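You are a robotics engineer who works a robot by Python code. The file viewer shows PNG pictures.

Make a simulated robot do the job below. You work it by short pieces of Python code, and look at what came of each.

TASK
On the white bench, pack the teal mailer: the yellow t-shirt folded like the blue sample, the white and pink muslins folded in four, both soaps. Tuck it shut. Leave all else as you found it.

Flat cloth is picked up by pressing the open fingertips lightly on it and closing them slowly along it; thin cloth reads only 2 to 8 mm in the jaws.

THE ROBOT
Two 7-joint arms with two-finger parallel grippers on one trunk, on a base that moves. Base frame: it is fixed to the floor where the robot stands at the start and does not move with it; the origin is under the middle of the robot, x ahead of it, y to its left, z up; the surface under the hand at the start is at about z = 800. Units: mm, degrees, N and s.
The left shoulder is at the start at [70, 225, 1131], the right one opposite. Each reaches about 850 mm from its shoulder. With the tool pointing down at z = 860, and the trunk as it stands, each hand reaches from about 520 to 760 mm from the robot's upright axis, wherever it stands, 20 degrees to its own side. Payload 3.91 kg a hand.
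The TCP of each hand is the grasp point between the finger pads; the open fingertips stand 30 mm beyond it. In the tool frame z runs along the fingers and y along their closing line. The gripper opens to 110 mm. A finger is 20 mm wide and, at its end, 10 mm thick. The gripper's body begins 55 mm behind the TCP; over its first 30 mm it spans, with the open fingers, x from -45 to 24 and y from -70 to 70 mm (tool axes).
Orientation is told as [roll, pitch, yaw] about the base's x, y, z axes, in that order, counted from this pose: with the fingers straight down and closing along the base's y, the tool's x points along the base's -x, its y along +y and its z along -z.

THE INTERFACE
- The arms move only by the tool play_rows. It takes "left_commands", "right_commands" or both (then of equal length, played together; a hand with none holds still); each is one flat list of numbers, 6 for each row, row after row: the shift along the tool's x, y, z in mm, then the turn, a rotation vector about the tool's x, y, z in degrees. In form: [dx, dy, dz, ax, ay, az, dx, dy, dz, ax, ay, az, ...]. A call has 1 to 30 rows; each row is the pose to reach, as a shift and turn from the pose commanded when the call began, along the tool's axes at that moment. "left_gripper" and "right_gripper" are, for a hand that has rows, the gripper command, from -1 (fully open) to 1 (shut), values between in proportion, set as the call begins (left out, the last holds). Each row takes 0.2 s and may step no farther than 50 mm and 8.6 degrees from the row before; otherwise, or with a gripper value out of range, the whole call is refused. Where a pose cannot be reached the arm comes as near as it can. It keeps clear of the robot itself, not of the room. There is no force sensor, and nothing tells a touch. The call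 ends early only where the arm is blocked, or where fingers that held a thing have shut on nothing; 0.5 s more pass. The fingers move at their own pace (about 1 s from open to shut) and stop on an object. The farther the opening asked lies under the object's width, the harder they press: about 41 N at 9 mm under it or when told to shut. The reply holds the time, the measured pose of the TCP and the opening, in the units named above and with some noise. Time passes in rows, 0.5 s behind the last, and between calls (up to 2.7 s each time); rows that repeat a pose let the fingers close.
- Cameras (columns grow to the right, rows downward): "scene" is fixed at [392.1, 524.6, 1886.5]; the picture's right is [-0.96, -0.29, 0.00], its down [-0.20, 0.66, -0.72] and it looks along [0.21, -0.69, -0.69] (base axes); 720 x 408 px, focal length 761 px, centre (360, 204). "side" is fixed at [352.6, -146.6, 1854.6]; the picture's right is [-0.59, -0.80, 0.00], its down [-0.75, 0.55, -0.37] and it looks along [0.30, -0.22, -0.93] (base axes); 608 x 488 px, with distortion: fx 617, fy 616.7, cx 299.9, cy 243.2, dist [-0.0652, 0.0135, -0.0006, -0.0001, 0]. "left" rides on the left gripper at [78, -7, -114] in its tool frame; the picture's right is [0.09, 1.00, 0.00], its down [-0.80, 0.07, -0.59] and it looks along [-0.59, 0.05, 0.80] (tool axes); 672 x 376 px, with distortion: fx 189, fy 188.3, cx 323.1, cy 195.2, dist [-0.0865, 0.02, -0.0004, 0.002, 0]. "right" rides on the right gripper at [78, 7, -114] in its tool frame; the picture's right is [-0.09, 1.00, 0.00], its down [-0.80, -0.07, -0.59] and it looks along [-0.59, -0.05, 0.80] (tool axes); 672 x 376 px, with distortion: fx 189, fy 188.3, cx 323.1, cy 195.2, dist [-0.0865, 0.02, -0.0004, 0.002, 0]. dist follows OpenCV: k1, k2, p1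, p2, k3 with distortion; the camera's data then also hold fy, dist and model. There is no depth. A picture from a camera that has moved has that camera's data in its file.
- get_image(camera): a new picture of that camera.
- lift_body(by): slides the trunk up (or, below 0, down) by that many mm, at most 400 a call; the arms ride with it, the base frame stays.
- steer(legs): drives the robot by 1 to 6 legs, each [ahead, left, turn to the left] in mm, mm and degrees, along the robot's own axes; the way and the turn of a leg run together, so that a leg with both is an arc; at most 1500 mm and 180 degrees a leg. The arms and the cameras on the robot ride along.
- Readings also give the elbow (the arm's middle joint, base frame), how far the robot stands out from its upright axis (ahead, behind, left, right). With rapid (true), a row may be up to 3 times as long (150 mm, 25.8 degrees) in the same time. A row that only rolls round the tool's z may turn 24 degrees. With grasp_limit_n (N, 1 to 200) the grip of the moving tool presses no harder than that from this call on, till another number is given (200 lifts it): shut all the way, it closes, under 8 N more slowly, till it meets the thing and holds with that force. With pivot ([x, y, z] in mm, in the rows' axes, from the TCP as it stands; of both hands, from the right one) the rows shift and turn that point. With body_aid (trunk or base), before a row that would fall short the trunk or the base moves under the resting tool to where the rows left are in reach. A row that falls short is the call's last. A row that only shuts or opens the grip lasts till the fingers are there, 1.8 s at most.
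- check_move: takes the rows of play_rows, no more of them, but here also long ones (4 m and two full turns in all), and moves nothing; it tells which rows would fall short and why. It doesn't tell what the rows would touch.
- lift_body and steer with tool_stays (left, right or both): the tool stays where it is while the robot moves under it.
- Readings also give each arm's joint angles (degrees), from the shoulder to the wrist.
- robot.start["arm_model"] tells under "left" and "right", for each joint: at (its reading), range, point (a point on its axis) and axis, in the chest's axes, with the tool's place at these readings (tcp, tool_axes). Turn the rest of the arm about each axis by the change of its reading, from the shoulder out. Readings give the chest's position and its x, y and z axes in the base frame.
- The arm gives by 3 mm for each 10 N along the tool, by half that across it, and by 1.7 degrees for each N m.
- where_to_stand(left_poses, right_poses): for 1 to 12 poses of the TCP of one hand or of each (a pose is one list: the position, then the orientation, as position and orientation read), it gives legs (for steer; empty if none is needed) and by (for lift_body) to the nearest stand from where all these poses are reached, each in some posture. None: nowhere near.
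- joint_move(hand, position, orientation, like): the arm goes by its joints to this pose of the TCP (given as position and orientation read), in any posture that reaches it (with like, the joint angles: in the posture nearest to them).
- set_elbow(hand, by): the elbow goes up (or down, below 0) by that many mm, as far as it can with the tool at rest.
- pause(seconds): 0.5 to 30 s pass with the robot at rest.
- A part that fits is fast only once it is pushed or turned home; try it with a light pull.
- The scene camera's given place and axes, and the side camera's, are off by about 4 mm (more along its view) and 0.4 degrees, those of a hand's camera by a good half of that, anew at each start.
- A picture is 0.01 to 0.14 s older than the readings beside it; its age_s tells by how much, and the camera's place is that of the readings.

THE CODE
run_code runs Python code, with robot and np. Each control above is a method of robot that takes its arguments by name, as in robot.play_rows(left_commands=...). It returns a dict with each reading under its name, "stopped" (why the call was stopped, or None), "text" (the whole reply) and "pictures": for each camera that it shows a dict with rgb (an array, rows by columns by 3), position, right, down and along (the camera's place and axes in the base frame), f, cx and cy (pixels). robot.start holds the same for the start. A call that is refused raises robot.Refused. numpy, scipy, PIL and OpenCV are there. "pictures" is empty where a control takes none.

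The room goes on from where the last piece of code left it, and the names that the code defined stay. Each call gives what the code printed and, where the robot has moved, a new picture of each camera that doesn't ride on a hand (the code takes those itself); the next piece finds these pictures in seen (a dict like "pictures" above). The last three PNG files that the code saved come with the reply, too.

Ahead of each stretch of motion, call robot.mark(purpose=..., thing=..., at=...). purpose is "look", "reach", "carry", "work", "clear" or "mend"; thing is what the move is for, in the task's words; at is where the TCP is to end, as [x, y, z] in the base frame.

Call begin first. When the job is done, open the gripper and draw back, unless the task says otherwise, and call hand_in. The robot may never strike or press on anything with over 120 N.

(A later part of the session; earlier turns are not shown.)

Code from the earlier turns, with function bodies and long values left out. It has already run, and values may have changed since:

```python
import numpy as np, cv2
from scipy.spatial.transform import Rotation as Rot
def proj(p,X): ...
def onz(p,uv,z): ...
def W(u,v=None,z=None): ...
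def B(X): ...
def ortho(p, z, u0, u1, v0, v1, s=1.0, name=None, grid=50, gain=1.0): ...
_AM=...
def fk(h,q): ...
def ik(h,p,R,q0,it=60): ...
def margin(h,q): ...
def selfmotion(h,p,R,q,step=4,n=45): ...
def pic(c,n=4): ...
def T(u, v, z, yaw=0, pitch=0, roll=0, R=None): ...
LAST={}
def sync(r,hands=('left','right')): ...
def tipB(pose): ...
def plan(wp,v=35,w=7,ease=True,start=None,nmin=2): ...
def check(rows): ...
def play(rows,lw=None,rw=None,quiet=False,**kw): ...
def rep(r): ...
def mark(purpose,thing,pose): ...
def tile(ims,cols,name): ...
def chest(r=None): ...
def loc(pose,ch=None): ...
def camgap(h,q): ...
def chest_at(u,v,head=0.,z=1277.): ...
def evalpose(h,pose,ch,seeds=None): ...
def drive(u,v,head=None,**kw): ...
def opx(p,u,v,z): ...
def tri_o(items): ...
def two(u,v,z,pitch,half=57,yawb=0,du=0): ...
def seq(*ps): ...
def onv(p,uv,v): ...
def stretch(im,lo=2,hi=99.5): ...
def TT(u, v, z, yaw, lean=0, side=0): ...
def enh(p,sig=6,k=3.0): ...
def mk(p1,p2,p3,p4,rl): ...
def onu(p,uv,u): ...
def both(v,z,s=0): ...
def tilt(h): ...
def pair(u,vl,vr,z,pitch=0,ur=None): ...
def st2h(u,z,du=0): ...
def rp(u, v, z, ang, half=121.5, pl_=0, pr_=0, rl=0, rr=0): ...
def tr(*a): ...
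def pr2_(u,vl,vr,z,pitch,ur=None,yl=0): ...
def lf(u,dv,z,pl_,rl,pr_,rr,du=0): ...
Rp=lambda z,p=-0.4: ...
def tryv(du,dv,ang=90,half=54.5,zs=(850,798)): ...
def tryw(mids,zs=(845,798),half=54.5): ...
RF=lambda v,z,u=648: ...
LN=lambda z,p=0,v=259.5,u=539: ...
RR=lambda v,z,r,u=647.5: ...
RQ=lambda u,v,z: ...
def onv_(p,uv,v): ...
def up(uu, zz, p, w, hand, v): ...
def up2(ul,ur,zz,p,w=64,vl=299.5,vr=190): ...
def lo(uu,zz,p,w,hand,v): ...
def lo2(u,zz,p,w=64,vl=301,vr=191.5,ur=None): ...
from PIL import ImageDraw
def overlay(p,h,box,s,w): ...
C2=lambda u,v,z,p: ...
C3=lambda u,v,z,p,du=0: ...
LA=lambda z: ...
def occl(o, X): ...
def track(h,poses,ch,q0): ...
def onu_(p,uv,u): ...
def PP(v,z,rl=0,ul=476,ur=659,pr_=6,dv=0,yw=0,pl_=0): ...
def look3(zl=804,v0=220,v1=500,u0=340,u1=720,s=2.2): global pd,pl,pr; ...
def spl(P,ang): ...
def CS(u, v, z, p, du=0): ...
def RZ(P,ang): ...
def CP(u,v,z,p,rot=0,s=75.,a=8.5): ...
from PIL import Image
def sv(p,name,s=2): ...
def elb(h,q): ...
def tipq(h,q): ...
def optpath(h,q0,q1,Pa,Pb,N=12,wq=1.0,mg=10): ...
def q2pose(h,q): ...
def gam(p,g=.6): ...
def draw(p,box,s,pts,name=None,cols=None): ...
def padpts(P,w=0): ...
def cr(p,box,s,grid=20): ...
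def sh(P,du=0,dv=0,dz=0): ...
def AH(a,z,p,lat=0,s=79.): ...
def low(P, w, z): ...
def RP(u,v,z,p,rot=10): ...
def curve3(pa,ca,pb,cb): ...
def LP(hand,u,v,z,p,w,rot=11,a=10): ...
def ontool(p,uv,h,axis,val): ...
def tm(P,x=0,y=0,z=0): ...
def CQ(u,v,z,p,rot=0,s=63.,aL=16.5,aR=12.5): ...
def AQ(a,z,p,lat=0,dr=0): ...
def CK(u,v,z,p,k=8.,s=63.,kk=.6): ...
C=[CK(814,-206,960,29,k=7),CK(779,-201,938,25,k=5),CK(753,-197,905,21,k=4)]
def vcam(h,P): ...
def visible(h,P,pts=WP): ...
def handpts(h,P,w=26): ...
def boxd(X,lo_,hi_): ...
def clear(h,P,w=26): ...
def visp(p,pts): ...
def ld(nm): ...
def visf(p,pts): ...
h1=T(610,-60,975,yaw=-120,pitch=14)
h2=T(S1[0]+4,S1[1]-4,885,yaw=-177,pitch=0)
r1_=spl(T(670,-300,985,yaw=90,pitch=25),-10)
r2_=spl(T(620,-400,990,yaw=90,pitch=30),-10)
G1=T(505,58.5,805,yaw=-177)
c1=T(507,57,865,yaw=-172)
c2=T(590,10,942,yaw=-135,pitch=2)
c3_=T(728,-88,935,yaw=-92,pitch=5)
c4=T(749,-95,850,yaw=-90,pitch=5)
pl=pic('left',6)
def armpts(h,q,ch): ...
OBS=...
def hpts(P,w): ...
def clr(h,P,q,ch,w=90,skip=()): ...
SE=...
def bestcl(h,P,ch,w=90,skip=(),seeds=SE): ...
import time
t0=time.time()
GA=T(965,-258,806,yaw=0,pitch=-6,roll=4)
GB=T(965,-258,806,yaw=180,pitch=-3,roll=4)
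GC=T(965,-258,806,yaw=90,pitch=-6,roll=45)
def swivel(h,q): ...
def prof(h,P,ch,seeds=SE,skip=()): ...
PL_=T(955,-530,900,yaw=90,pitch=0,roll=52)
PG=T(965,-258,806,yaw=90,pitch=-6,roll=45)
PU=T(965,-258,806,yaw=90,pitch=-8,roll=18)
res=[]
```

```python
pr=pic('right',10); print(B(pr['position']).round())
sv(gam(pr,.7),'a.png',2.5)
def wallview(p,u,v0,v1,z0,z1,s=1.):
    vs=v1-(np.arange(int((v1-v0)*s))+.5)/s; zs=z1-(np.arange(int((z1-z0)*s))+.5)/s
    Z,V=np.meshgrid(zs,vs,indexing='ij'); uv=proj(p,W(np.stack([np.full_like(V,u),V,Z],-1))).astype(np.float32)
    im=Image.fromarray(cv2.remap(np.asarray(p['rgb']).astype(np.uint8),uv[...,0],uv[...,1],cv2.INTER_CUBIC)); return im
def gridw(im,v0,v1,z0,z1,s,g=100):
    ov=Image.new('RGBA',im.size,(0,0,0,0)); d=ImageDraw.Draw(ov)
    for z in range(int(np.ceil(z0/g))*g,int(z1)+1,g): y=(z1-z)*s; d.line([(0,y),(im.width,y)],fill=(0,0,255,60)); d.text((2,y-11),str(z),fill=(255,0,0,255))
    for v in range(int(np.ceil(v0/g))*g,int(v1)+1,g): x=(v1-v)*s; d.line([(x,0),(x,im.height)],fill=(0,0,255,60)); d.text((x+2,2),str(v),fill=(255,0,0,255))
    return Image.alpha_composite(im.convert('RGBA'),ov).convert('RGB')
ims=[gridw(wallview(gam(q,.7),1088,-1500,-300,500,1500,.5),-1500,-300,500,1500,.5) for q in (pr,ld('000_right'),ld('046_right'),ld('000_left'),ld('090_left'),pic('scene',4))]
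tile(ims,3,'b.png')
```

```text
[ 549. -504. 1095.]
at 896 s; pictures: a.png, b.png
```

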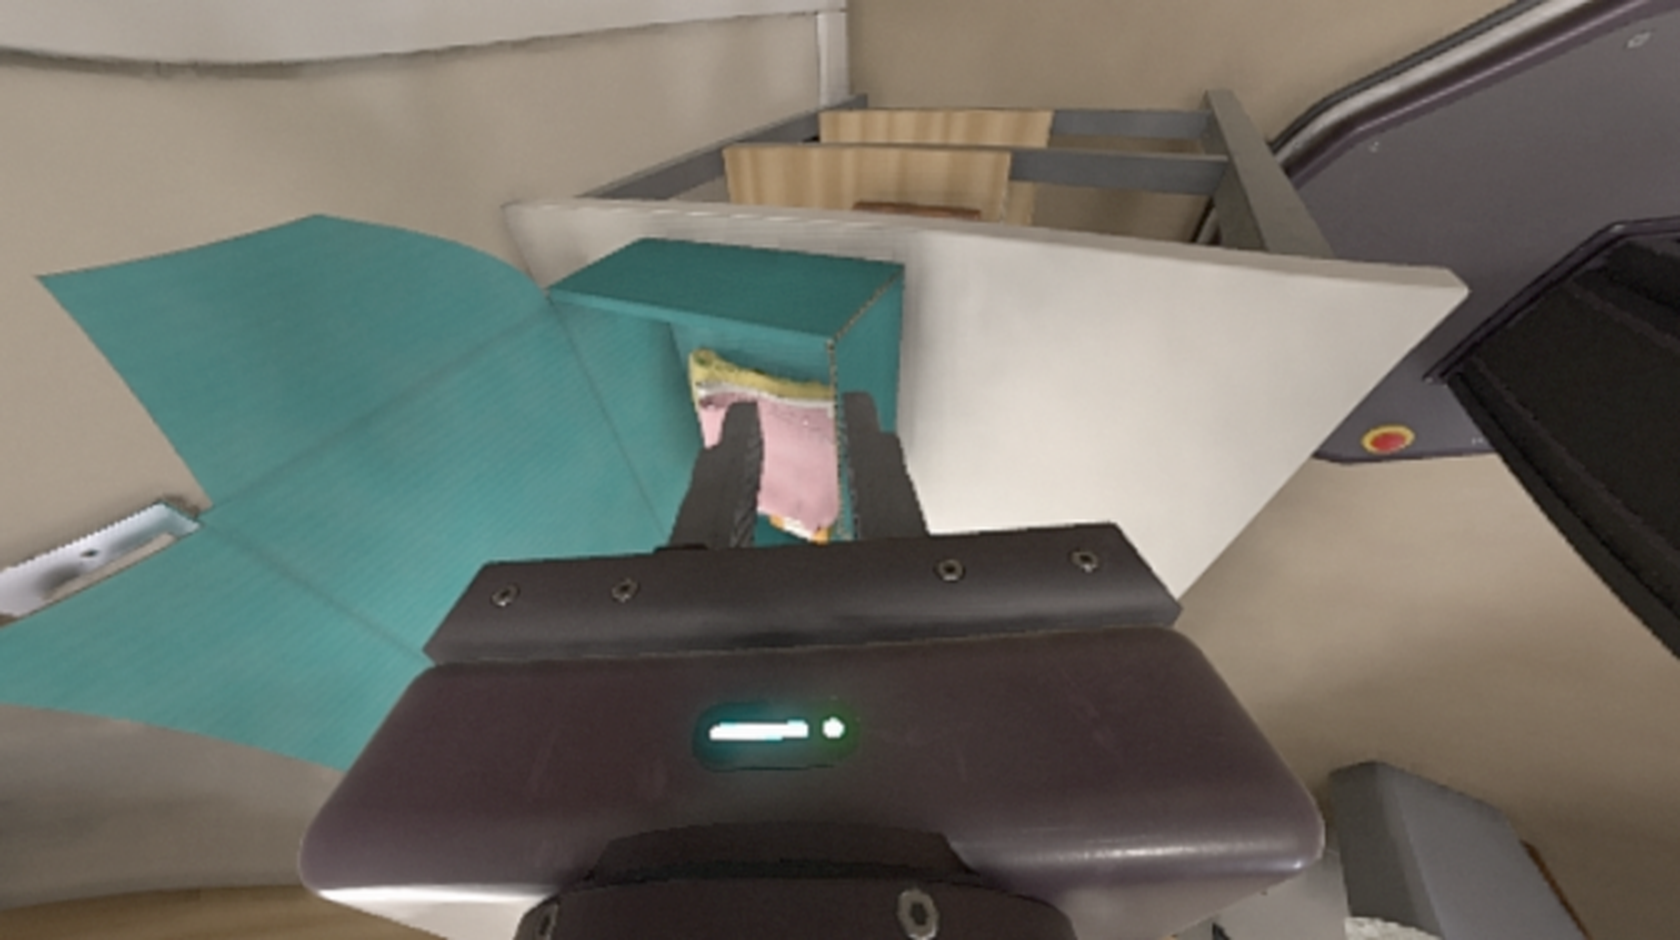

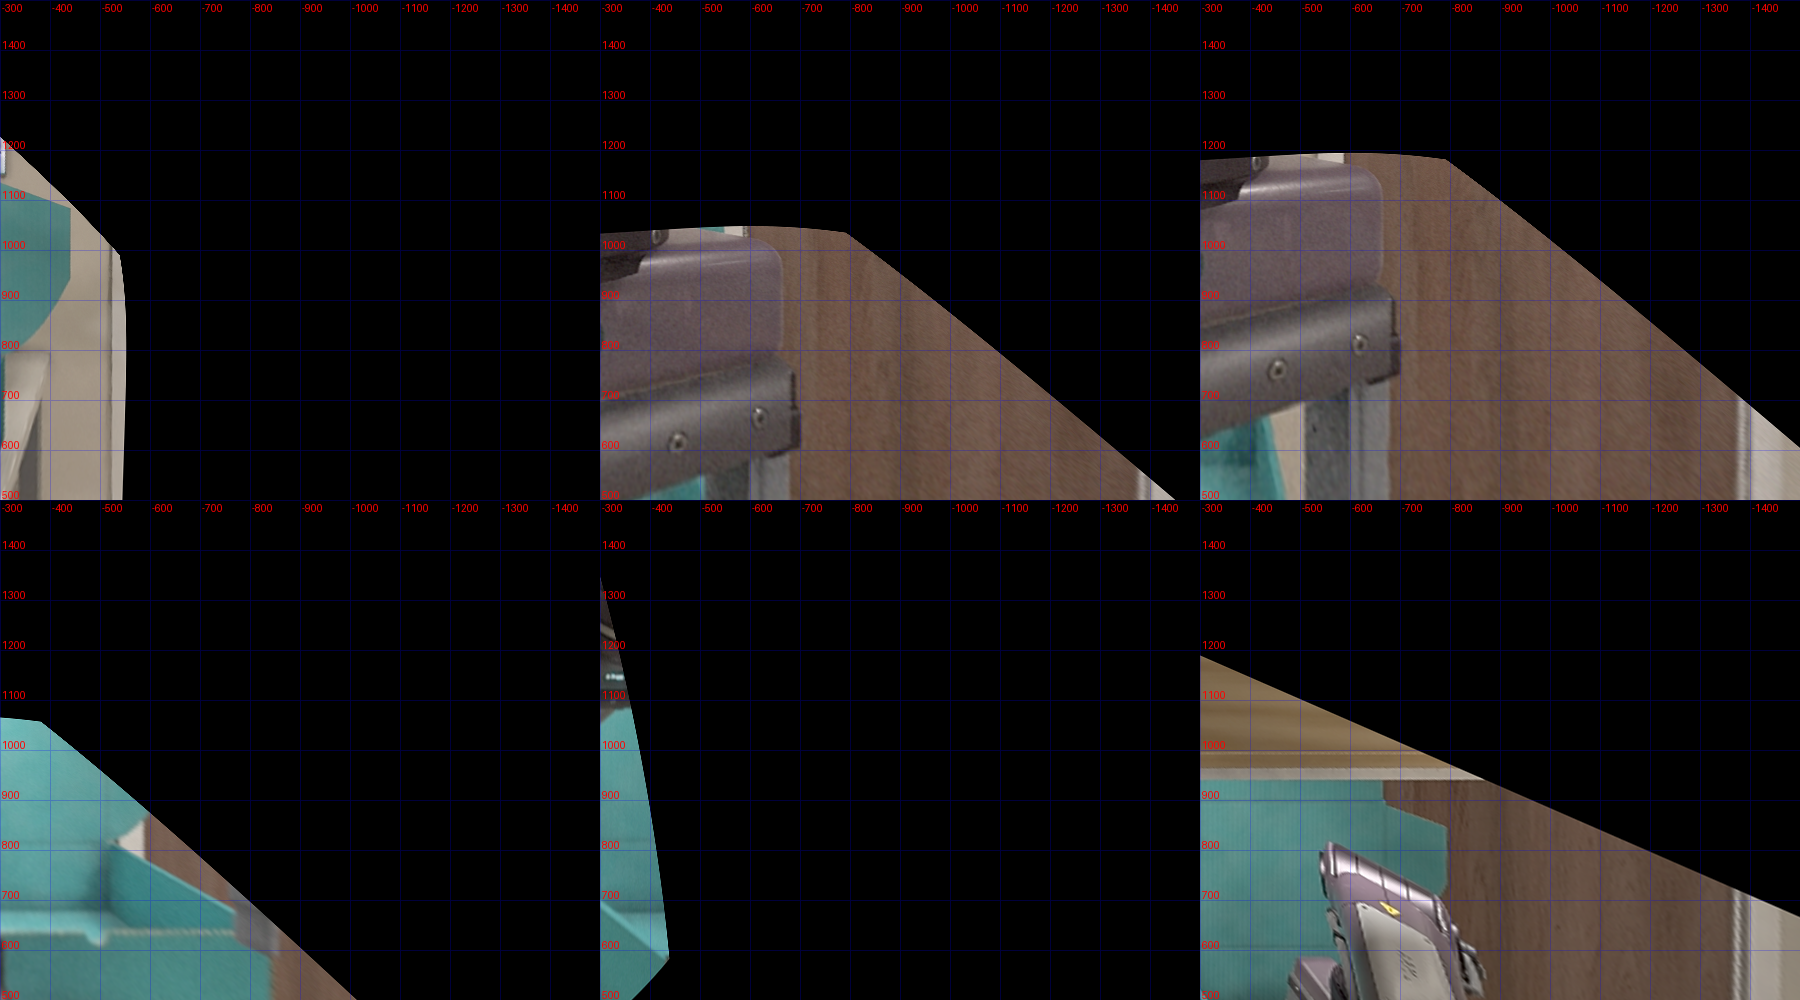

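```python
OBS['handle']=([1020,-1380,930],[1090,-1130,1130]); OBS['frame']=([1068,-592,0],[1090,-522,2100])
PL_=T(940,-540,900,yaw=90,pitch=8,roll=50); PM=T(975,-400,860,yaw=90,pitch=-4,roll=48)
res=[]
for bu in (340,400,460,520):
    for bv in (-700,-760,-820,-880):
        if np.hypot(max(0,420-bu),bv+380)<330: continue
        for hd in (30,50,70,90):
            for z in (1150,1250,1340):
                ch=chest_at(bu,bv,hd-19.5,z); pr_=[prof('right',P,ch) for P in (PL_,PM,PG)]
                if not all(pr_): continue
                rng=[]
                for x in pr_:
                    ok=[a[0] for a in x if a[1]>=10 and a[2]>=18]; rng.append((min(ok),max(ok),len(ok)) if ok else None)
                if None in rng: continue
                lo_=max(r[0] for r in rng); hi_=min(r[1] for r in rng)
                res.append((hi_-lo_,bu,bv,hd,z,rng,round(pr_[2][0][4][3])))
res.sort(reverse=True)
for r_ in res[:25]: print(r_)
```

```text
(-3, 340, -820, 90, 1150, [(-179, 175, 5), (81, 179, 21), (58, 78, 4)], 51)
(-19, 400, -760, 90, 1250, [(-179, 176, 7), (106, 156, 12), (12, 87, 5)], 65)
(-22, 400, -820, 90, 1250, [(-177, 179, 12), (107, 140, 10), (0, 85, 7)], 57)
(-23, 340, -820, 70, 1150, [(74, 163, 20), (85, 111, 14), (-3, 62, 6)], 47)
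(-25, 400, -760, 70, 1150, [(82, 160, 15), (113, 137, 6), (75, 88, 4)], 72)
(-25, 340, -880, 90, 1150, [(-179, 175, 15), (88, 171, 22), (-4, 63, 5)], 44)
(-27, 340, -760, 70, 1150, [(70, 170, 19), (102, 175, 28), (-4, 75, 5)], 59)
(-29, 400, -760, 50, 1150, [(95, 150, 24), (106, 119, 4), (-9, 77, 6)], 55)
(-32, 340, -760, 70, 1250, [(-176, 178, 22), (87, 123, 17), (14, 55, 7)], 44)
(-35, 400, -820, 90, 1340, [(-179, 179, 12), (101, 145, 11), (18, 66, 8)], 36)
(-42, 400, -880, 90, 1150, [(126, 163, 7), (111, 144, 10), (-10, 84, 6)], 60)
(-43, 340, -760, 90, 1250, [(-178, 176, 8), (108, 156, 12), (43, 65, 4)], 47)
(-68, 340, -820, 90, 1250, [(-179, 177, 14), (116, 163, 18), (20, 48, 5)], 38)
(-75, 400, -760, 70, 1340, [(143, 169, 18), (90, 130, 13), (9, 68, 10)], 39)
at 896 s; pictures: none, as the robot has not moved
```

```python
def emu(h,poses,ch,q0,k=0.):
    q=np.array(q0,float); Q=[]; rg=_AM[h]['rg']
    for P in poses:
        p,R=loc(P,ch); q,e=ik(h,p,R,q)
        if k:
            t,Rr,pts,axs=fk(h,q); J=np.r_[np.cross(axs,t-pts).T,axs.T*200]; nv=np.linalg.svd(J)[2][-1]
            g=-(q-rg.mean(1))/((rg[:,1]-rg[:,0])/2)**2*100**2; q,e=ik(h,p,R,q+k*nv*(nv@g))
        Q.append((q.copy(),e))
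    return Q
ch=chest()
tests=[('right',[79,31,-98,94,-55,-21,54],CK(690,-194,950,20,k=0,s=90)['right'],[r1_,r2_],[79,70,-100,124,-45,-29,38]),
('left',[72,54,-117,103,-50,-19,-42],G1,[c1,c2,c3_,c4],[74,9,-102,44,-64,-4,36]),
('left',[65,35,-81,94,-58,-25,42],CK(690,-194,950,20,k=0,s=90)['left'],[h1,h2],[82,59,-115,114,-62,-16,-36]),
('right',[88,34,-71,115,-83,-34,68],CQ(698,-202,1198,44)['right'],[CK(696,-200,1105,40)['right']],[94,31,-93,112,-71,-35,73]),
('right',[81,16,-101,64,-46,-20,40],CK(845,-210,962,32,k=9)['right'],[c['right'] for c in C],[76,20,-100,73,-50,-18,46])]
for h,q0,P0,wp,qa in tests:
    rows=plan({h:wp},35,7.5,start={h:P0})[h]
    print(h,'actual',qa,round(swivel(h,np.array(qa,float))),'from',round(swivel(h,np.array(q0,float))))
    for k in (0,.02,.05): 
        q=emu(h,rows,ch,q0,k)[-1][0]; print('    ',k,q.round().astype(int).tolist(),round(swivel(h,q)))
```

```text
right actual [79, 70, -100, 124, -45, -29, 38] 97 from 93
     0 [81, 70, -102, 124, -44, -29, 39] 98
     0.02 [78, 70, -99, 124, -45, -29, 38] 97
     0.05 [75, 70, -95, 124, -46, -30, 38] 96
left actual [74, 9, -102, 44, -64, -4, 36] 98 from 111
     0 [73, 7, -103, 41, -64, -3, 36] 98
     0.02 [72, 7, -100, 40, -65, -5, 34] 95
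     0.05 [71, 7, -97, 40, -66, -8, 32] 92
left actual [82, 59, -115, 114, -62, -16, -36] 106 from 79
     0 [67, 61, -96, 113, -69, -20, -39] 96
     0.02 [67, 61, -96, 113, -69, -20, -39] 96
     0.05 [66, 61, -95, 113, -70, -20, -39] 96
right actual [94, 31, -93, 112, -71, -35, 73] 93 from 78
     0 [81, 31, -79, 111, -79, -42, 68] 80
     0.02 [82, 31, -80, 111, -79, -41, 69] 81
     0.05 [83, 31, -81, 111, -78, -41, 69] 82
right actual [76, 20, -100, 73, -50, -18, 46] 95 from 97
     0 [76, 20, -100, 72, -50, -17, 45] 95
     0.02 [75, 20, -98, 72, -51, -18, 44] 93
     0.05 [73, 20, -96, 72, -52, -20, 43] 90
at 896 s; pictures: none, as the robot has not moved
```

```python
pr=pic('right',16); ps=pic('scene',10); pd=pic('side',10); pl=pic('left',10)
tile([cr(gam(pr,.8),(0,60,300,320),3.2,20),cr(gam(ps,.8),(200,20,430,270),4,20)],2,'a.png')
a_=ld('7301_left'); b_=ld('4792_left')
tile([cr(gam(b_,.8),(300,40,460,230),5,20),cr(gam(pd,.8),(140,50,500,220),2.7,20)],2,'b.png')
```

```text
at 896 s; pictures: a.png, b.png
```

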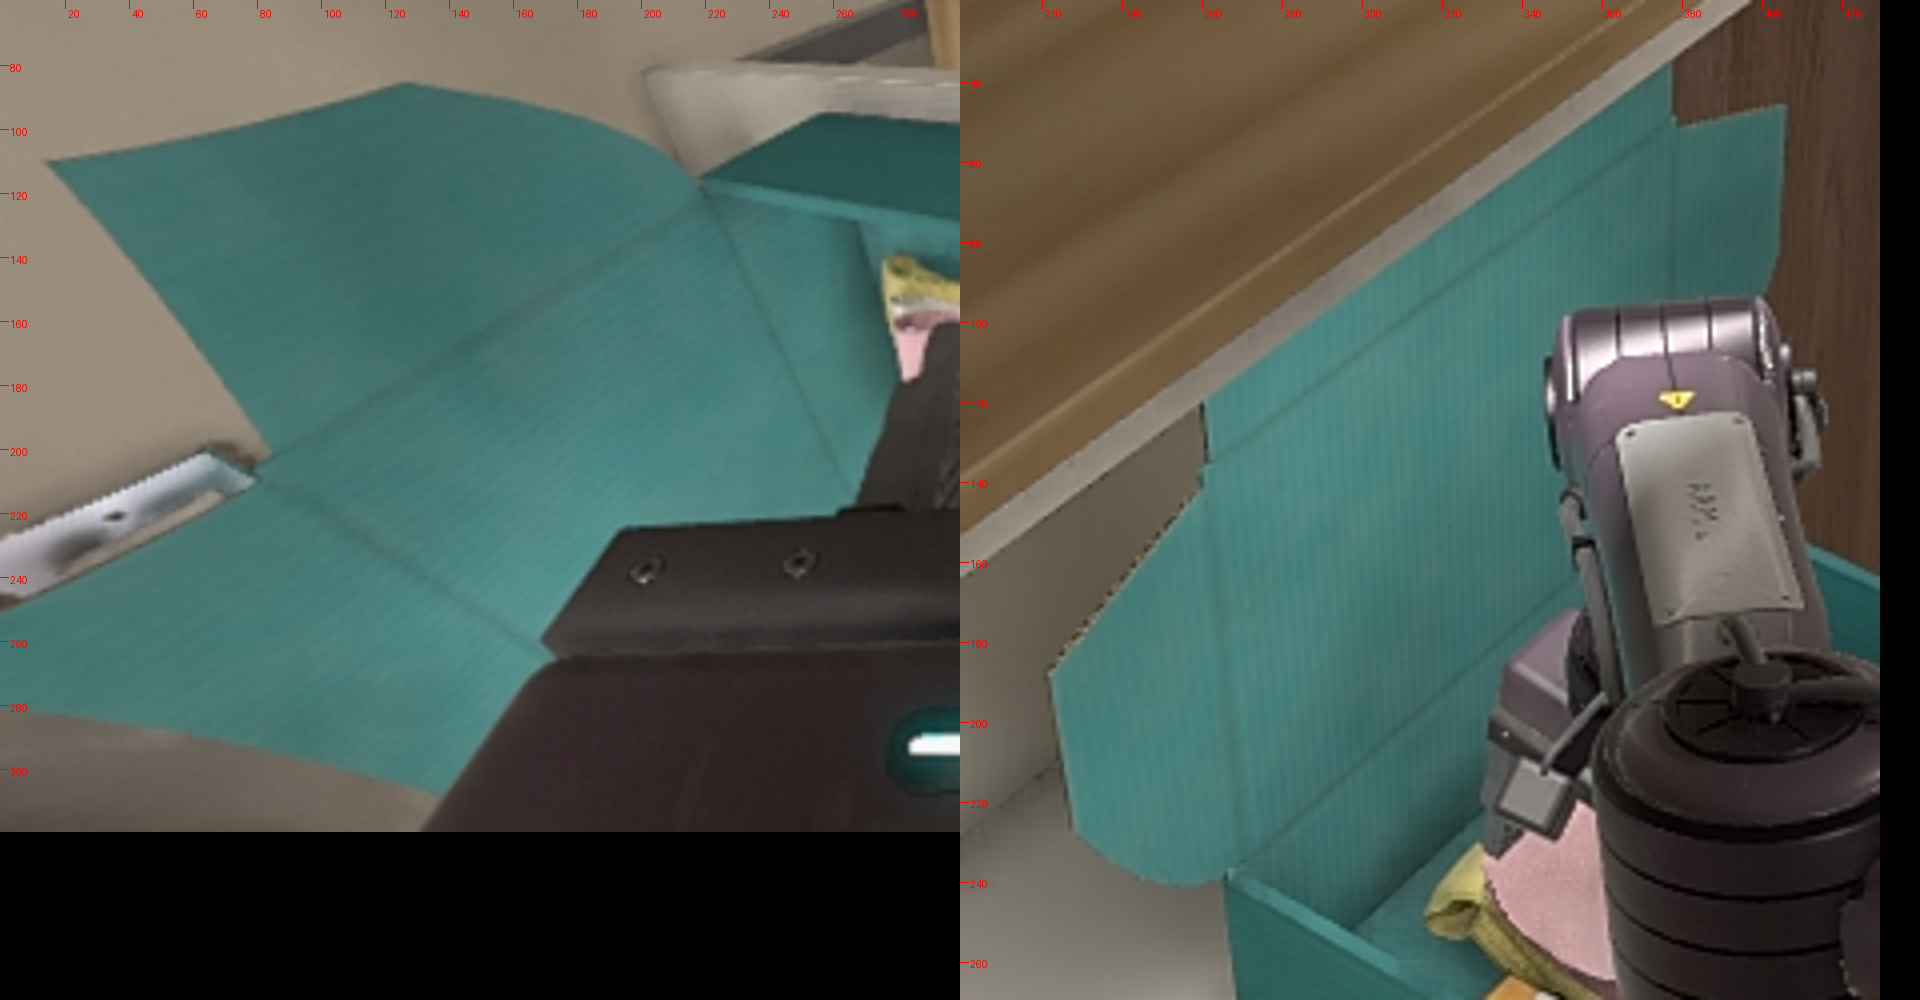

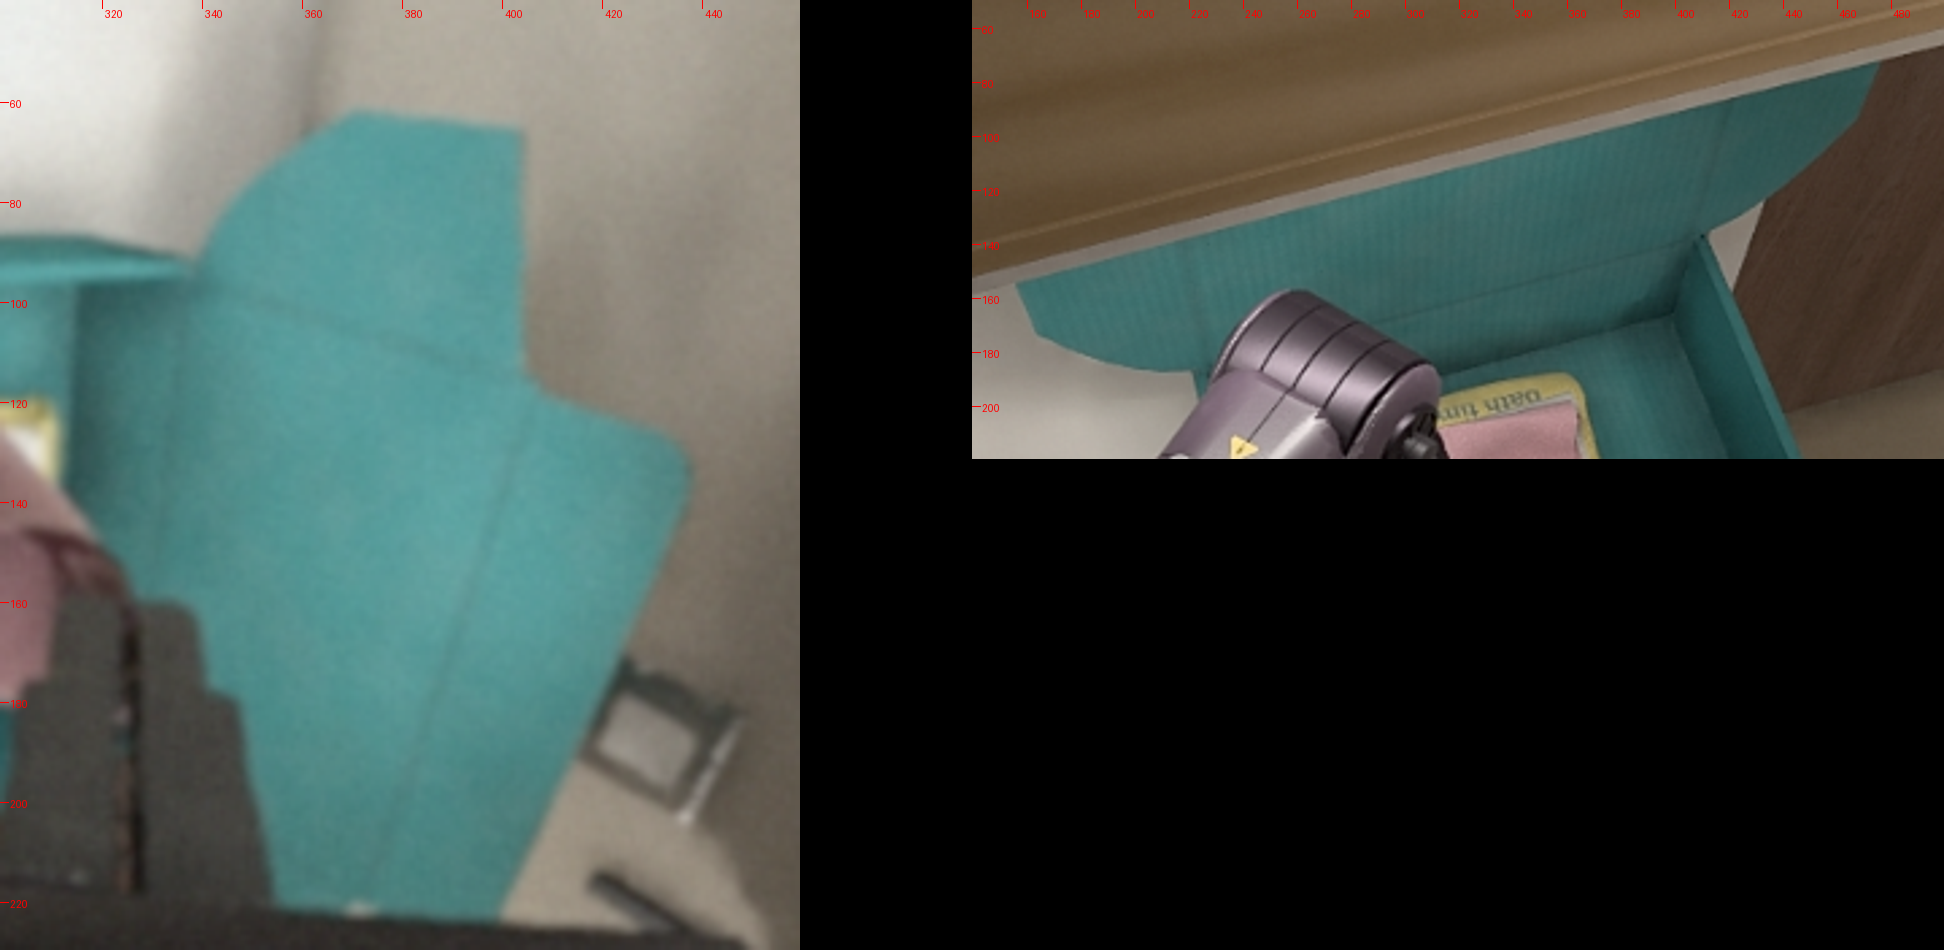

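```python
print('R wing top'); tr((pr,(14,110)),(ps,(406,45.5)))
print('R wing low'); tr((pr,(127,85.5)),(pd,(468,94)))
print('R crease top'); tr((pr,(80,208)),(ps,(378,50)))
print('R hinge'); tr((pr,(220,121)),(pd,(408,139)))
print('R wing root top'); tr((pr,(84,202)),(ps,(378.5,51.5)))
print('L wing top'); tr((ps,(222,189)),(b_,(404,66)))
print('L wing low'); tr((ps,(228,227)),(b_,(371,62)),(pd,(163,173)))
print('L crease top'); tr((ps,(261,136)),(b_,(407,117)))
print('L hinge'); tr((ps,(270,236)),(b_,(338,97)))
for uv in [(438,135),(420,175),(400,222),(428,125)]: print('tuck',onu_(b_,uv,897).round(),onu_(b_,uv,905).round())
for uv in [(458,64),(420,130),(388,190)]: print('tuck a',onu_(a_,uv,897).round(),onu_(a_,uv,905).round())
for uv in [(0,282),(130,308)]: print('tuck pr',onu_(pr,uv,897).round(),onu_(pr,uv,905).round())
for uv in [(127,85.5),(160,91),(190,100),(208,109),(217,117)]: print('curve',onu_(pr,uv,887).round())
print('front right top'); tr((pr,(333,136)),(pd,(460,251)))
```

```text
R wing top
[ 881. -465. 1087.] [0.4, 0.4] from hand 286
R wing low
[ 881. -465. 1001.] [0.8, 0.8] from hand 269
R crease top
[ 880. -368. 1128.] [1.8, 1.8] from hand 296
R hinge
[ 878. -374.  908.] [0.2, 0.2] from hand 272
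R wing root top
[ 882. -372. 1121.] [1.1, 1.1] from hand 294
L wing top
[ 882.   47. 1087.] [2.0, 2.0] from hand 527
L wing low
[ 881.   48. 1002.] [0.3, 1.7, 1.5] from hand 519
L crease top
[ 881.  -48. 1129.] [0.4, 0.4] from hand 460
L hinge
[886. -49. 899.] [2.0, 2.0] from hand 450
tuck [ 897.  -67. 1201.] [ 905.  -69. 1199.]
tuck [ 897. -166. 1200.] [ 905. -170. 1198.]
tuck [ 897. -322. 1203.] [ 905. -328. 1200.]
tuck [ 897.  -54. 1174.] [ 905.  -56. 1171.]
tuck a [ 897. -113. 1206.] [ 905. -114. 1204.]
tuck a [ 897. -204. 1204.] [ 905. -209. 1202.]
tuck a [ 897. -349. 1206.] [ 905. -358. 1204.]
tuck pr [ 897. -332. 1215.] [ 905. -328. 1218.]
tuck pr [ 897. -184. 1217.] [ 905. -177. 1220.]
curve [ 887. -464.  999.]
curve [ 887. -447.  968.]
curve [ 887. -421.  935.]
curve [ 887. -398.  914.]
curve [ 887. -379.  905.]
front right top
[ 653. -382.  904.] [0.8, 0.8] from hand 94
at 896 s; pictures: none, as the robot has not moved
```

```python
OBS['lid']=([877,-373,903],[887,-45,1212]); OBS['wing']=([877,-466,970],[887,49,1122]); OBS['wing2']=([877,-432,905],[887,15,970]); OBS['box']=([652,-384,800],[885,-32,904])
def path2(ro=52):
    return [T(890,-520,880,yaw=90,pitch=14,roll=ro),T(950,-440,850,yaw=90,pitch=4,roll=ro),T(968,-340,832,yaw=90,pitch=0,roll=ro),T(965,-270,808,yaw=90,pitch=-2,roll=ro)]
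def mincl(h,rows,Q,ch,w=70):
    best=(999,''); mm=999
    for P,(q,e) in zip(rows,Q):
        if e>1: return (-99,'ik'),-1
        best=min(best,clr(h,P,q,ch,w)); mm=min(mm,margin(h,q).min())
    return best,round(mm)
wp=path2(); rows=plan({'right':wp[1:]},60,10,start={'right':wp[0]})['right']; rows=[wp[0]]+rows
print(len(rows),min((round(boxd(hpts(P,70),a,b).min()),k) for P in rows for k,(a,b) in OBS.items() if k!='bench'))
def armcl(h,Q,ch):
    best=(999,''); mm=999
    for q,e in Q:
        if e>1: return (-99,'ik'),-1
        A=armpts(h,q,ch); best=min(best,min((round((boxd(A[:,:3],a,b)-A[:,3]).min()),k) for k,(a,b) in OBS.items())); mm=min(mm,margin(h,q).min())
    return best,round(mm)
res=[]; t0=time.time()
for bu in (300,380,460,540):
    for bv in (-720,-800,-880,-960):
        if np.hypot(max(0,420-bu),bv+380)<330: continue
        for hd in (20,45,70):
            for z in (1200,1340):
                ch=chest_at(bu,bv,hd-19.5,z); x=prof('right',wp[0],ch)
                for a in x[::3]:
                    if a[1]<8 or a[2]<20: continue
                    cl,mm=armcl('right',emu('right',rows,ch,a[4],.02),ch)
                    res.append((min(cl[0],mm*2),cl,mm,bu,bv,hd,z,a[0]))
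print(time.time()-t0)
res.sort(reverse=True)
for r_ in res[:30]: print(r_)
```

```text
9 (8, 'wing2')
52.80653095245361
(24, (24, 'wing'), 26, 460, -800, 70, 1340, 106)
(23, (23, 'wing'), 19, 540, -800, 45, 1340, 59)
(23, (23, 'frame'), 19, 380, -720, 45, 1200, 98)
(23, (23, 'frame'), 19, 380, -720, 45, 1200, 89)
(22, (22, 'wing2'), 21, 460, -800, 70, 1340, 85)
(22, (22, 'frame'), 29, 540, -880, 70, 1340, 53)
(22, (22, 'frame'), 24, 540, -720, 45, 1340, 72)
(22, (22, 'frame'), 21, 380, -880, 70, 1200, 124)
(22, (22, 'frame'), 20, 380, -720, 45, 1200, 70)
(21, (21, 'wing2'), 30, 460, -720, 45, 1340, 79)
(21, (21, 'wing'), 27, 460, -800, 70, 1340, 121)
(21, (21, 'wing'), 21, 380, -880, 70, 1200, 117)
(21, (21, 'wing'), 18, 460, -720, 70, 1340, 157)
(20, (20, 'wing2'), 24, 540, -720, 45, 1340, 53)
(20, (20, 'wing2'), 21, 380, -720, 45, 1200, 48)
(20, (20, 'wing2'), 20, 540, -800, 70, 1340, 47)
(20, (20, 'wing'), 30, 460, -720, 45, 1340, 93)
(20, (20, 'frame'), 14, 380, -800, 70, 1200, 150)
(19, (19, 'wing2'), 30, 460, -720, 45, 1340, 59)
(19, (19, 'wing2'), 29, 540, -880, 70, 1340, 28)
(19, (19, 'wing2'), 22, 460, -800, 70, 1340, 61)
(19, (19, 'wing2'), 18, 540, -800, 45, 1340, 39)
(19, (19, 'wing2'), 18, 460, -800, 45, 1200, 32)
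(19, (19, 'wing2'), 13, 540, -880, 45, 1200, 36)
(19, (19, 'wing2'), 13, 460, -880, 70, 1200, 20)
(19, (19, 'wing2'), 12, 460, -960, 70, 1200, 45)
(19, (19, 'wing2'), 11, 540, -800, 45, 1200, 20)
(19, (19, 'wing2'), 10, 380, -800, 70, 1340, 72)
(19, (19, 'wing'), 25, 460, -720, 70, 1340, 164)
(19, (19, 'wing'), 11, 380, -720, 70, 1200, 175)
at 896 s; pictures: none, as the robot has not moved
```

```python
def basenow():
    x,y,hd=LAST['r']['robot x, y, heading']; b=B([x,y,0]); return (b[0],b[1],hd+19.5)
def carry_(P,b0,b1):
    # the pose P, rigid with the base, when the base goes from stand b0 to b1 (bench u, v, heading)
    Rz=Rot.from_euler('z',b1[2]-b0[2],degrees=True).as_matrix(); return (W(b1[0],b1[1],0)+Rz@(P[0]-W(b0[0],b0[1],0)),Rz@P[1])
def legs_for(stands,b0=None):
    b=b0 or basenow(); L=[]; samp=[]
    for s in stands:
        d=np.array(s[:2])-b[:2]; a=np.radians(s[2]-b[2]); c_,s_=np.cos(np.radians(b[2])),np.sin(np.radians(b[2])); Rm=np.array([[c_,-s_],[s_,c_]]); dl=Rm.T@d
        def M(a): return np.eye(2) if abs(a)<1e-4 else np.array([[np.sin(a),-(1-np.cos(a))],[1-np.cos(a),np.sin(a)]])/a
        dl=np.linalg.solve(M(a),dl); L.append([float(dl[0]),float(dl[1]),float(np.degrees(a))])
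        for t in np.linspace(0,1,9)[1:]:
            x=np.array(b[:2])+Rm@M(a*t)@dl*t; samp.append((x[0],x[1],b[2]+np.degrees(a)*t))
        b=s
    return L,samp
ST=(455,-745,48); b0=basenow()
LOOK=T(885,-535,925,yaw=90,pitch=16,roll=48)
Rt=carry_(LOOK,ST,b0); print(tipB(Rt))
Lt=T(600,-40,985,yaw=-90,pitch=22)
rows=plan({'left':[Lt],'right':[Rt]},30,7); print(len(rows['left']),check(rows))
ch=chest(); qs={h:emu(h,rows[h],ch,LAST['r'][h+'_joint angles'],.02)[-1][0] for h in rows}
for h in qs: print(h,qs[h].round(),round(swivel(h,qs[h])))
L_,samp=legs_for([(150,-520,0),ST]); print(L_)
for b in samp:
    ch2=chest_at(b[0],b[1],b[2]-19.5,1343)
    print(np.round(b),'corner',round(boxd(np.array([b[0],b[1],790]),*OBS['bench'])),[clr(h,carry_(P,b0,b),qs[h],ch2,90) for h,P in (('left',Lt),('right',Rt))])
```

```text
[ 584.97772863 -378.22979705  925.        ]
11 every row is in reach
left [ 81.  48. -96. 120. -74. -33.  68.] 91
right [  50.   72. -107.  124.   19.  -34.   53.] 114
[[8.808845459248147, -320.8050505674164, 0.0], [192.7016139549664, -339.4420801036851, 48.00000000000001]]
[ 142. -239.    0.] corner 257 [(116, 'shelf-arm'), (116, 'box-hand')]
[ 143. -279.    0.] corner 256 [(116, 'shelf-arm'), (119, 'box-hand')]
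[ 144. -319.    0.] corner 255 [(115, 'shelf-arm'), (134, 'box-hand')]
[ 146. -360.    0.] corner 253 [(114, 'shelf-arm'), (158, 'box-hand')]
[ 147. -400.    0.] corner 252 [(113, 'shelf-arm'), (188, 'box-hand')]
[ 148. -440.    0.] corner 254 [(112, 'shelf-arm'), (221, 'box-hand')]
[ 149. -480.    0.] corner 262 [(111, 'shelf-arm'), (256, 'box-hand')]
[ 150. -520.    0.] corner 276 [(110, 'shelf-arm'), (293, 'box-hand')]
[ 176. -561.    6.] corner 274 [(106, 'shelf-arm'), (280, 'box-hand')]
[ 207. -599.   12.] corner 276 [(103, 'shelf-arm'), (269, 'box-hand')]
[ 241. -634.   18.] corner 282 [(99, 'shelf-arm'), (258, 'box-hand')]
[ 279. -665.   24.] corner 290 [(96, 'shelf-arm'), (241, 'wing-hand')]
[ 319. -692.   30.] corner 301 [(92, 'shelf-arm'), (204, 'wing-hand')]
[ 363. -714.   36.] corner 315 [(90, 'shelf-arm'), (168, 'wing-hand')]
[ 408. -732.   42.] corner 331 [(87, 'shelf-arm'), (131, 'wing-hand')]
[ 455. -745.   48.] corner 344 [(85, 'shelf-arm'), (73, 'wall-arm')]
at 896 s; pictures: scene, side
```

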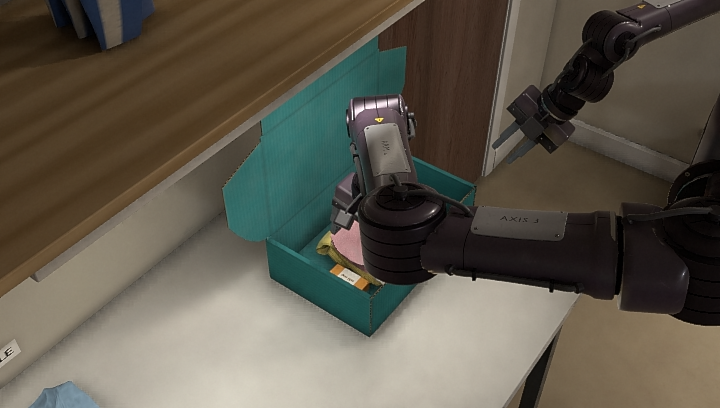

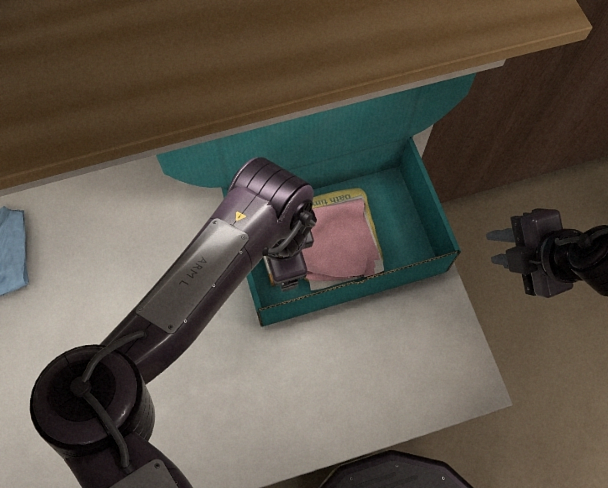

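```python
mark('reach','second soap',LOOK)
play(rows,rw=70,grasp_limit_n=200)
L_,samp=legs_for([(112,-500,0),ST]); print(L_)
print(min(np.hypot(b[0]-420,b[1]+370) for b in samp))
r=robot.steer(legs=L_); sync(r); print(r['stopped'],basenow()); rep(r)
pr=pic('right',12); sv(gam(pr,.7),'a.png',2.6)
```

```text
t 899.4 base [66.6, -234.9, -19.5] chest z 1343.1
  left tip [600.4 -38.3 984.5] err [ 0.4  1.7 -0.5] ang 0.3 w 89.4 q [82, 49, -98, 120, -72, -32, 68] el [ 422.  241. 1311.]
  right tip [ 585.9 -378.   924.7] err [ 1.   0.3 -0.3] ang 0.1 w 70.0 q [53, 72, -111, 124, 20, -34, 53] el [ 296. -701. 1271.]
[[-29.191154540751853, -300.8050505674164, 0.0], [220.07510553024963, -374.1758365581134, 48.00000000000001]]
294.11293462759556
None (np.float64(455.50862166034386), np.float64(-741.6903502089627), 48.7)
t 904.0 base [181.8, -851.2, 29.2] chest z 1343.1
  left tip [ 638.7 -292.9  985. ] err [0. 0. 0.] ang 0.0 w 89.4 q [82, 49, -98, 120, -72, -32, 68] el [ 313. -241. 1311.]
  right tip [ 882.8 -529.1  925.3] err [0. 0. 0.] ang 0.0 w 70.0 q [53, 72, -111, 124, 20, -34, 53] el [ 935. -960. 1271.]
at 904 s; pictures: scene, side, a.png
```

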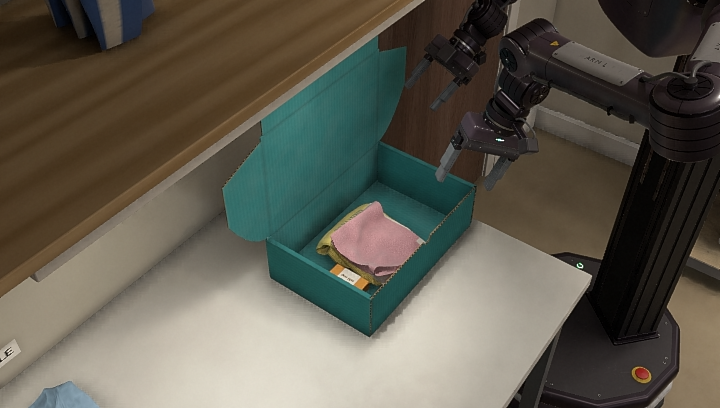

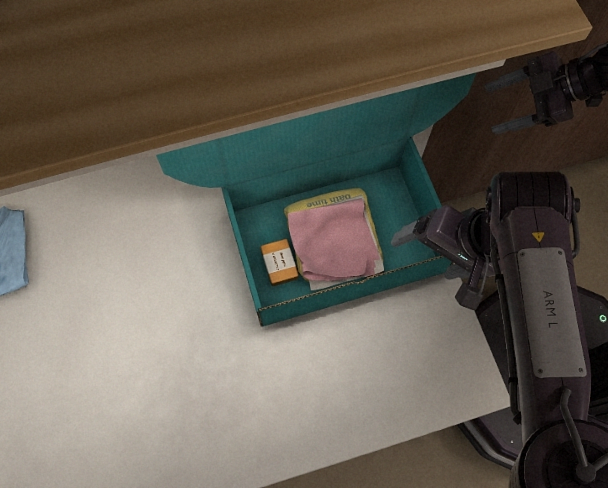

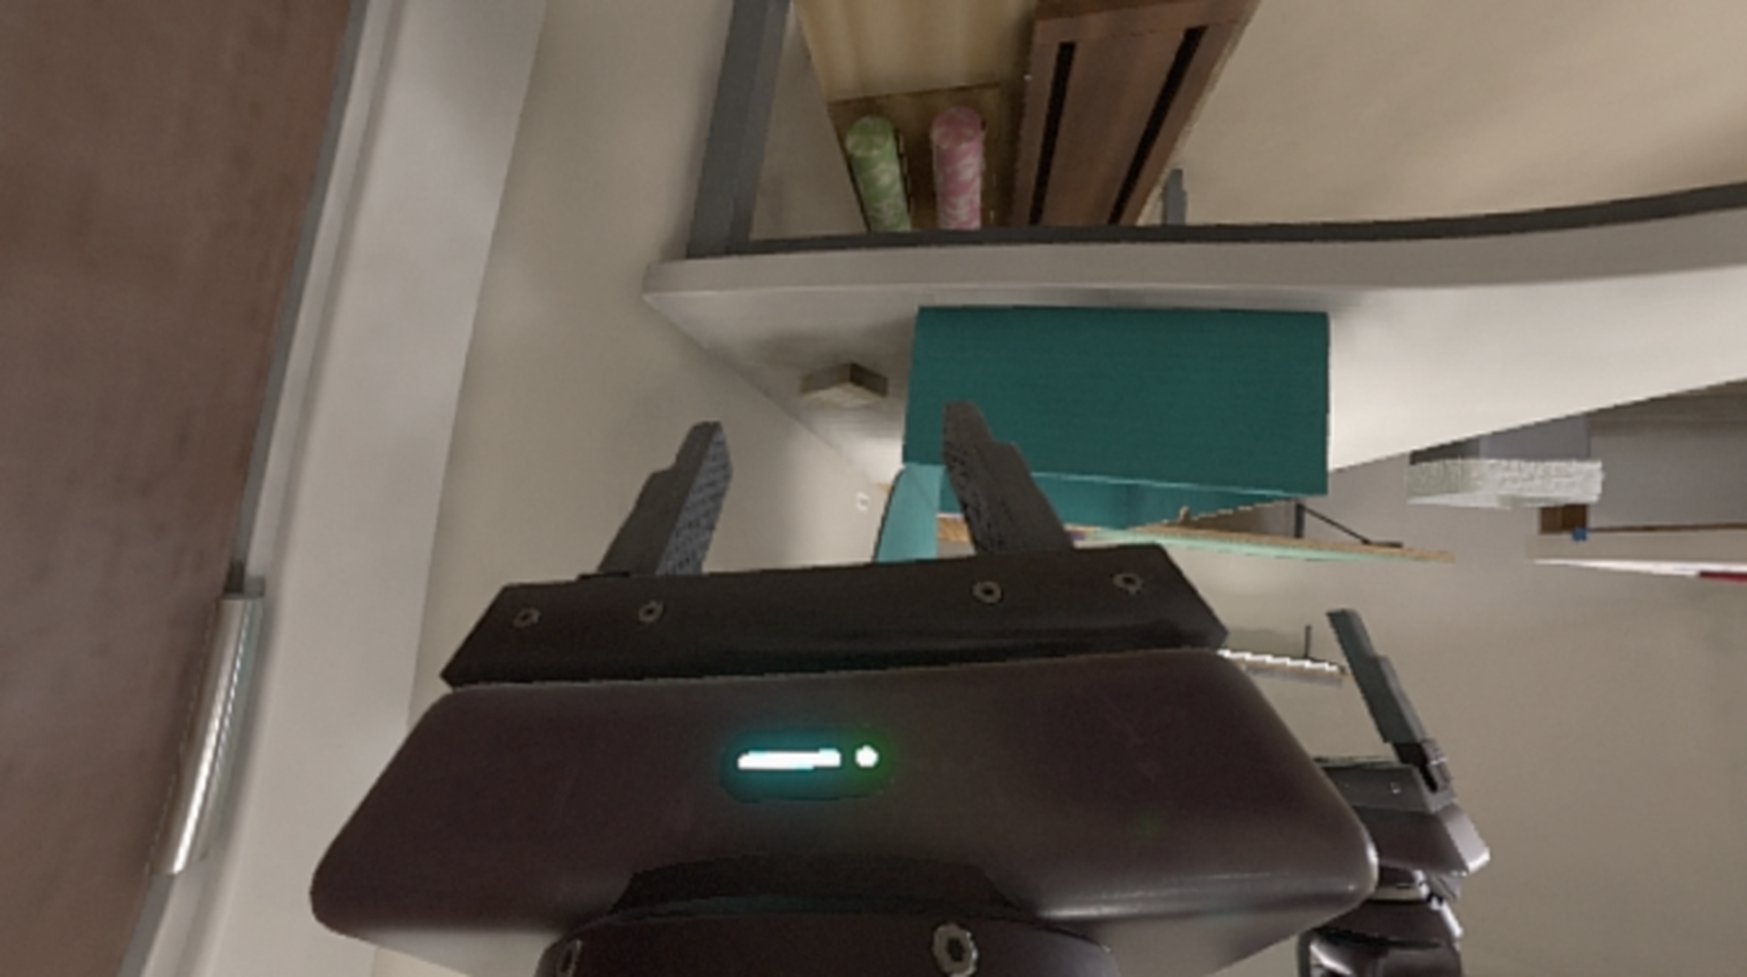

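```python
pr=pic('right',40); SP1=pr; print(B(pr['position']).round())
cr(gam(pr,.7),(295,128,355,168),28,5).save('a.png')
```

```text
[ 835. -682.  959.]
at 904 s; pictures: a.png
```

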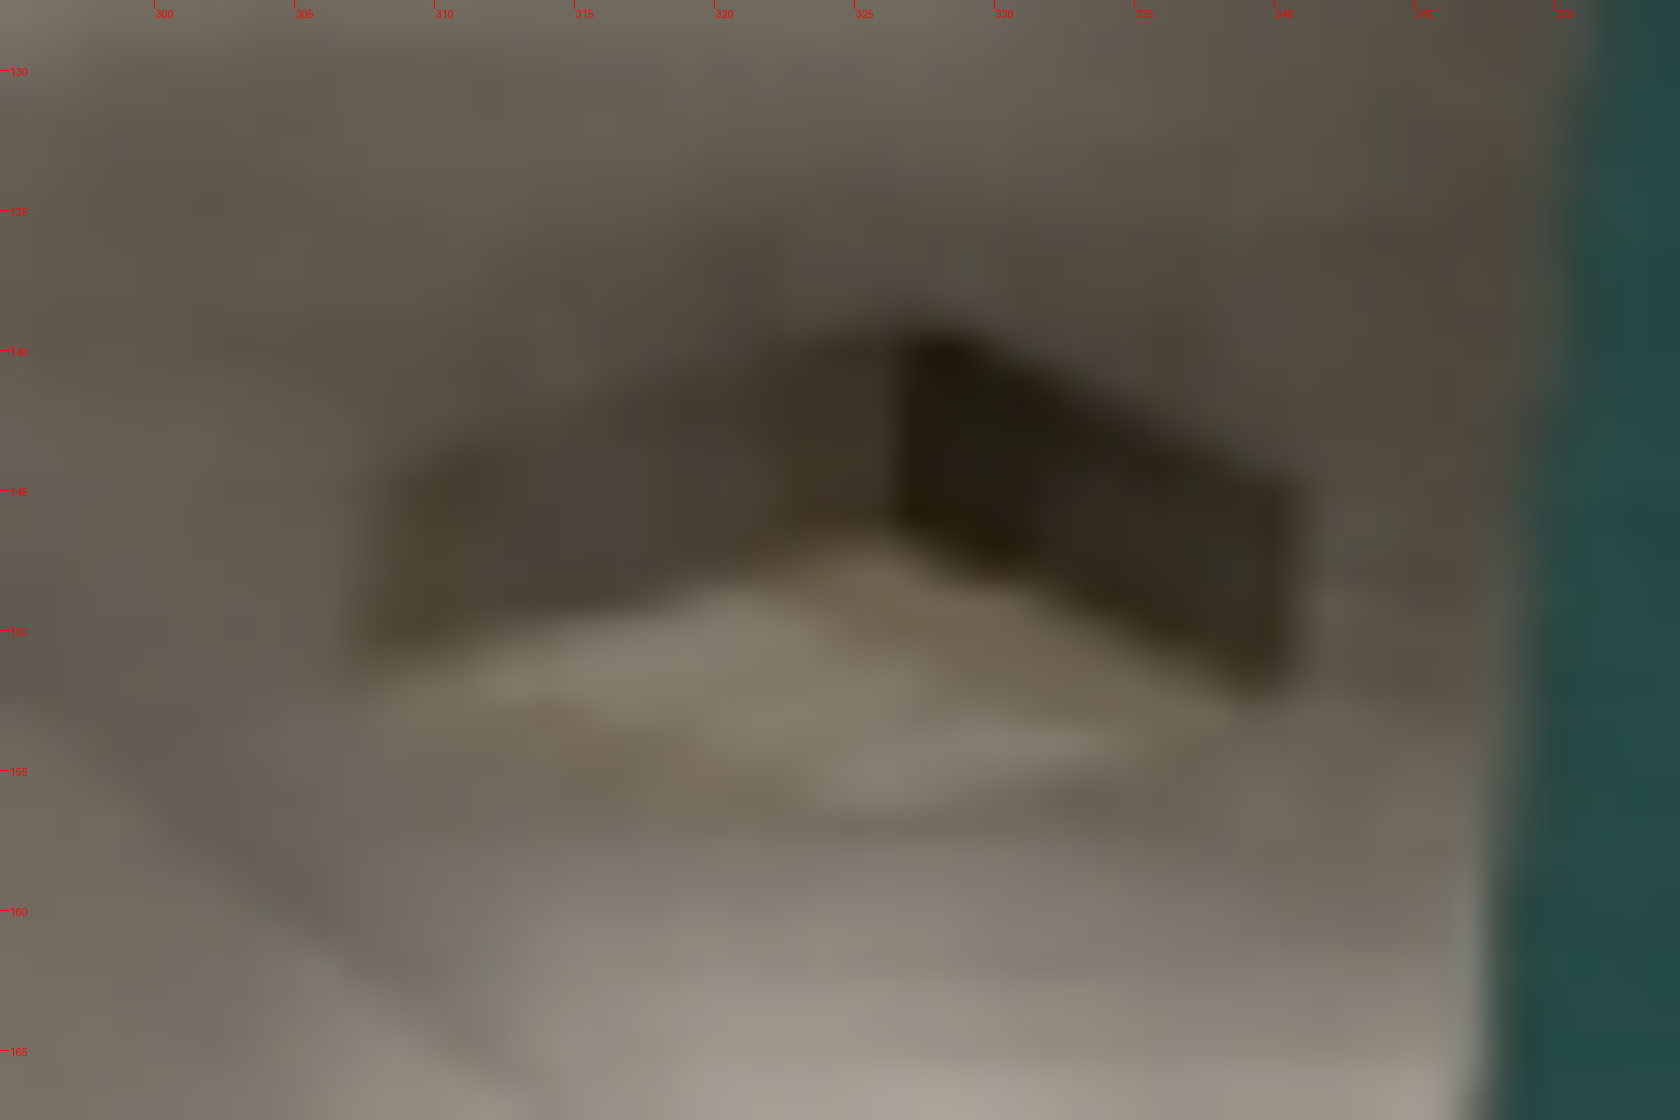

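```python
for nm,b,t in [('near',(327,139.3),(326.3,146.6)),('wall side',(307.6,144.5),(306.8,152)),('box side',(341.4,144.8),(340.6,152.8))]:
    X=B(onz(pr,b,800)); Y=onv_(pr,t,X[1]); print(nm,X.round(1),Y.round(1),B(onz(pr,t,822)).round(1))
print('far top',B(onz(pr,(322,157),822)).round())
print('box corners',B(onz(pr,(353.5,118.5),800)).round(),B(onz(pr,(511,120.5),800)).round(),B(onz(pr,(347.5,178),903)).round(),'bench corner',B(onz(pr,(247,113),800)).round())
```

```text
near [ 951.8 -276.6  800. ] [ 951.4 -276.6  817.5] [ 947.7 -289.5  822. ]
wall side [1012.6 -239.1  800. ] [1012.1 -239.1  820.1] [1009.6 -245.3  822. ]
box side [ 923.7 -242.4  800. ] [ 923.5 -242.4  820.2] [ 922.4 -248.   822. ]
far top [ 980. -205.  822.]
box corners [ 881. -374.  800.] [ 648. -375.  800.] [ 882. -367.  903.] bench corner [1074. -406.  800.]
at 904 s; pictures: none, as the robot has not moved
```

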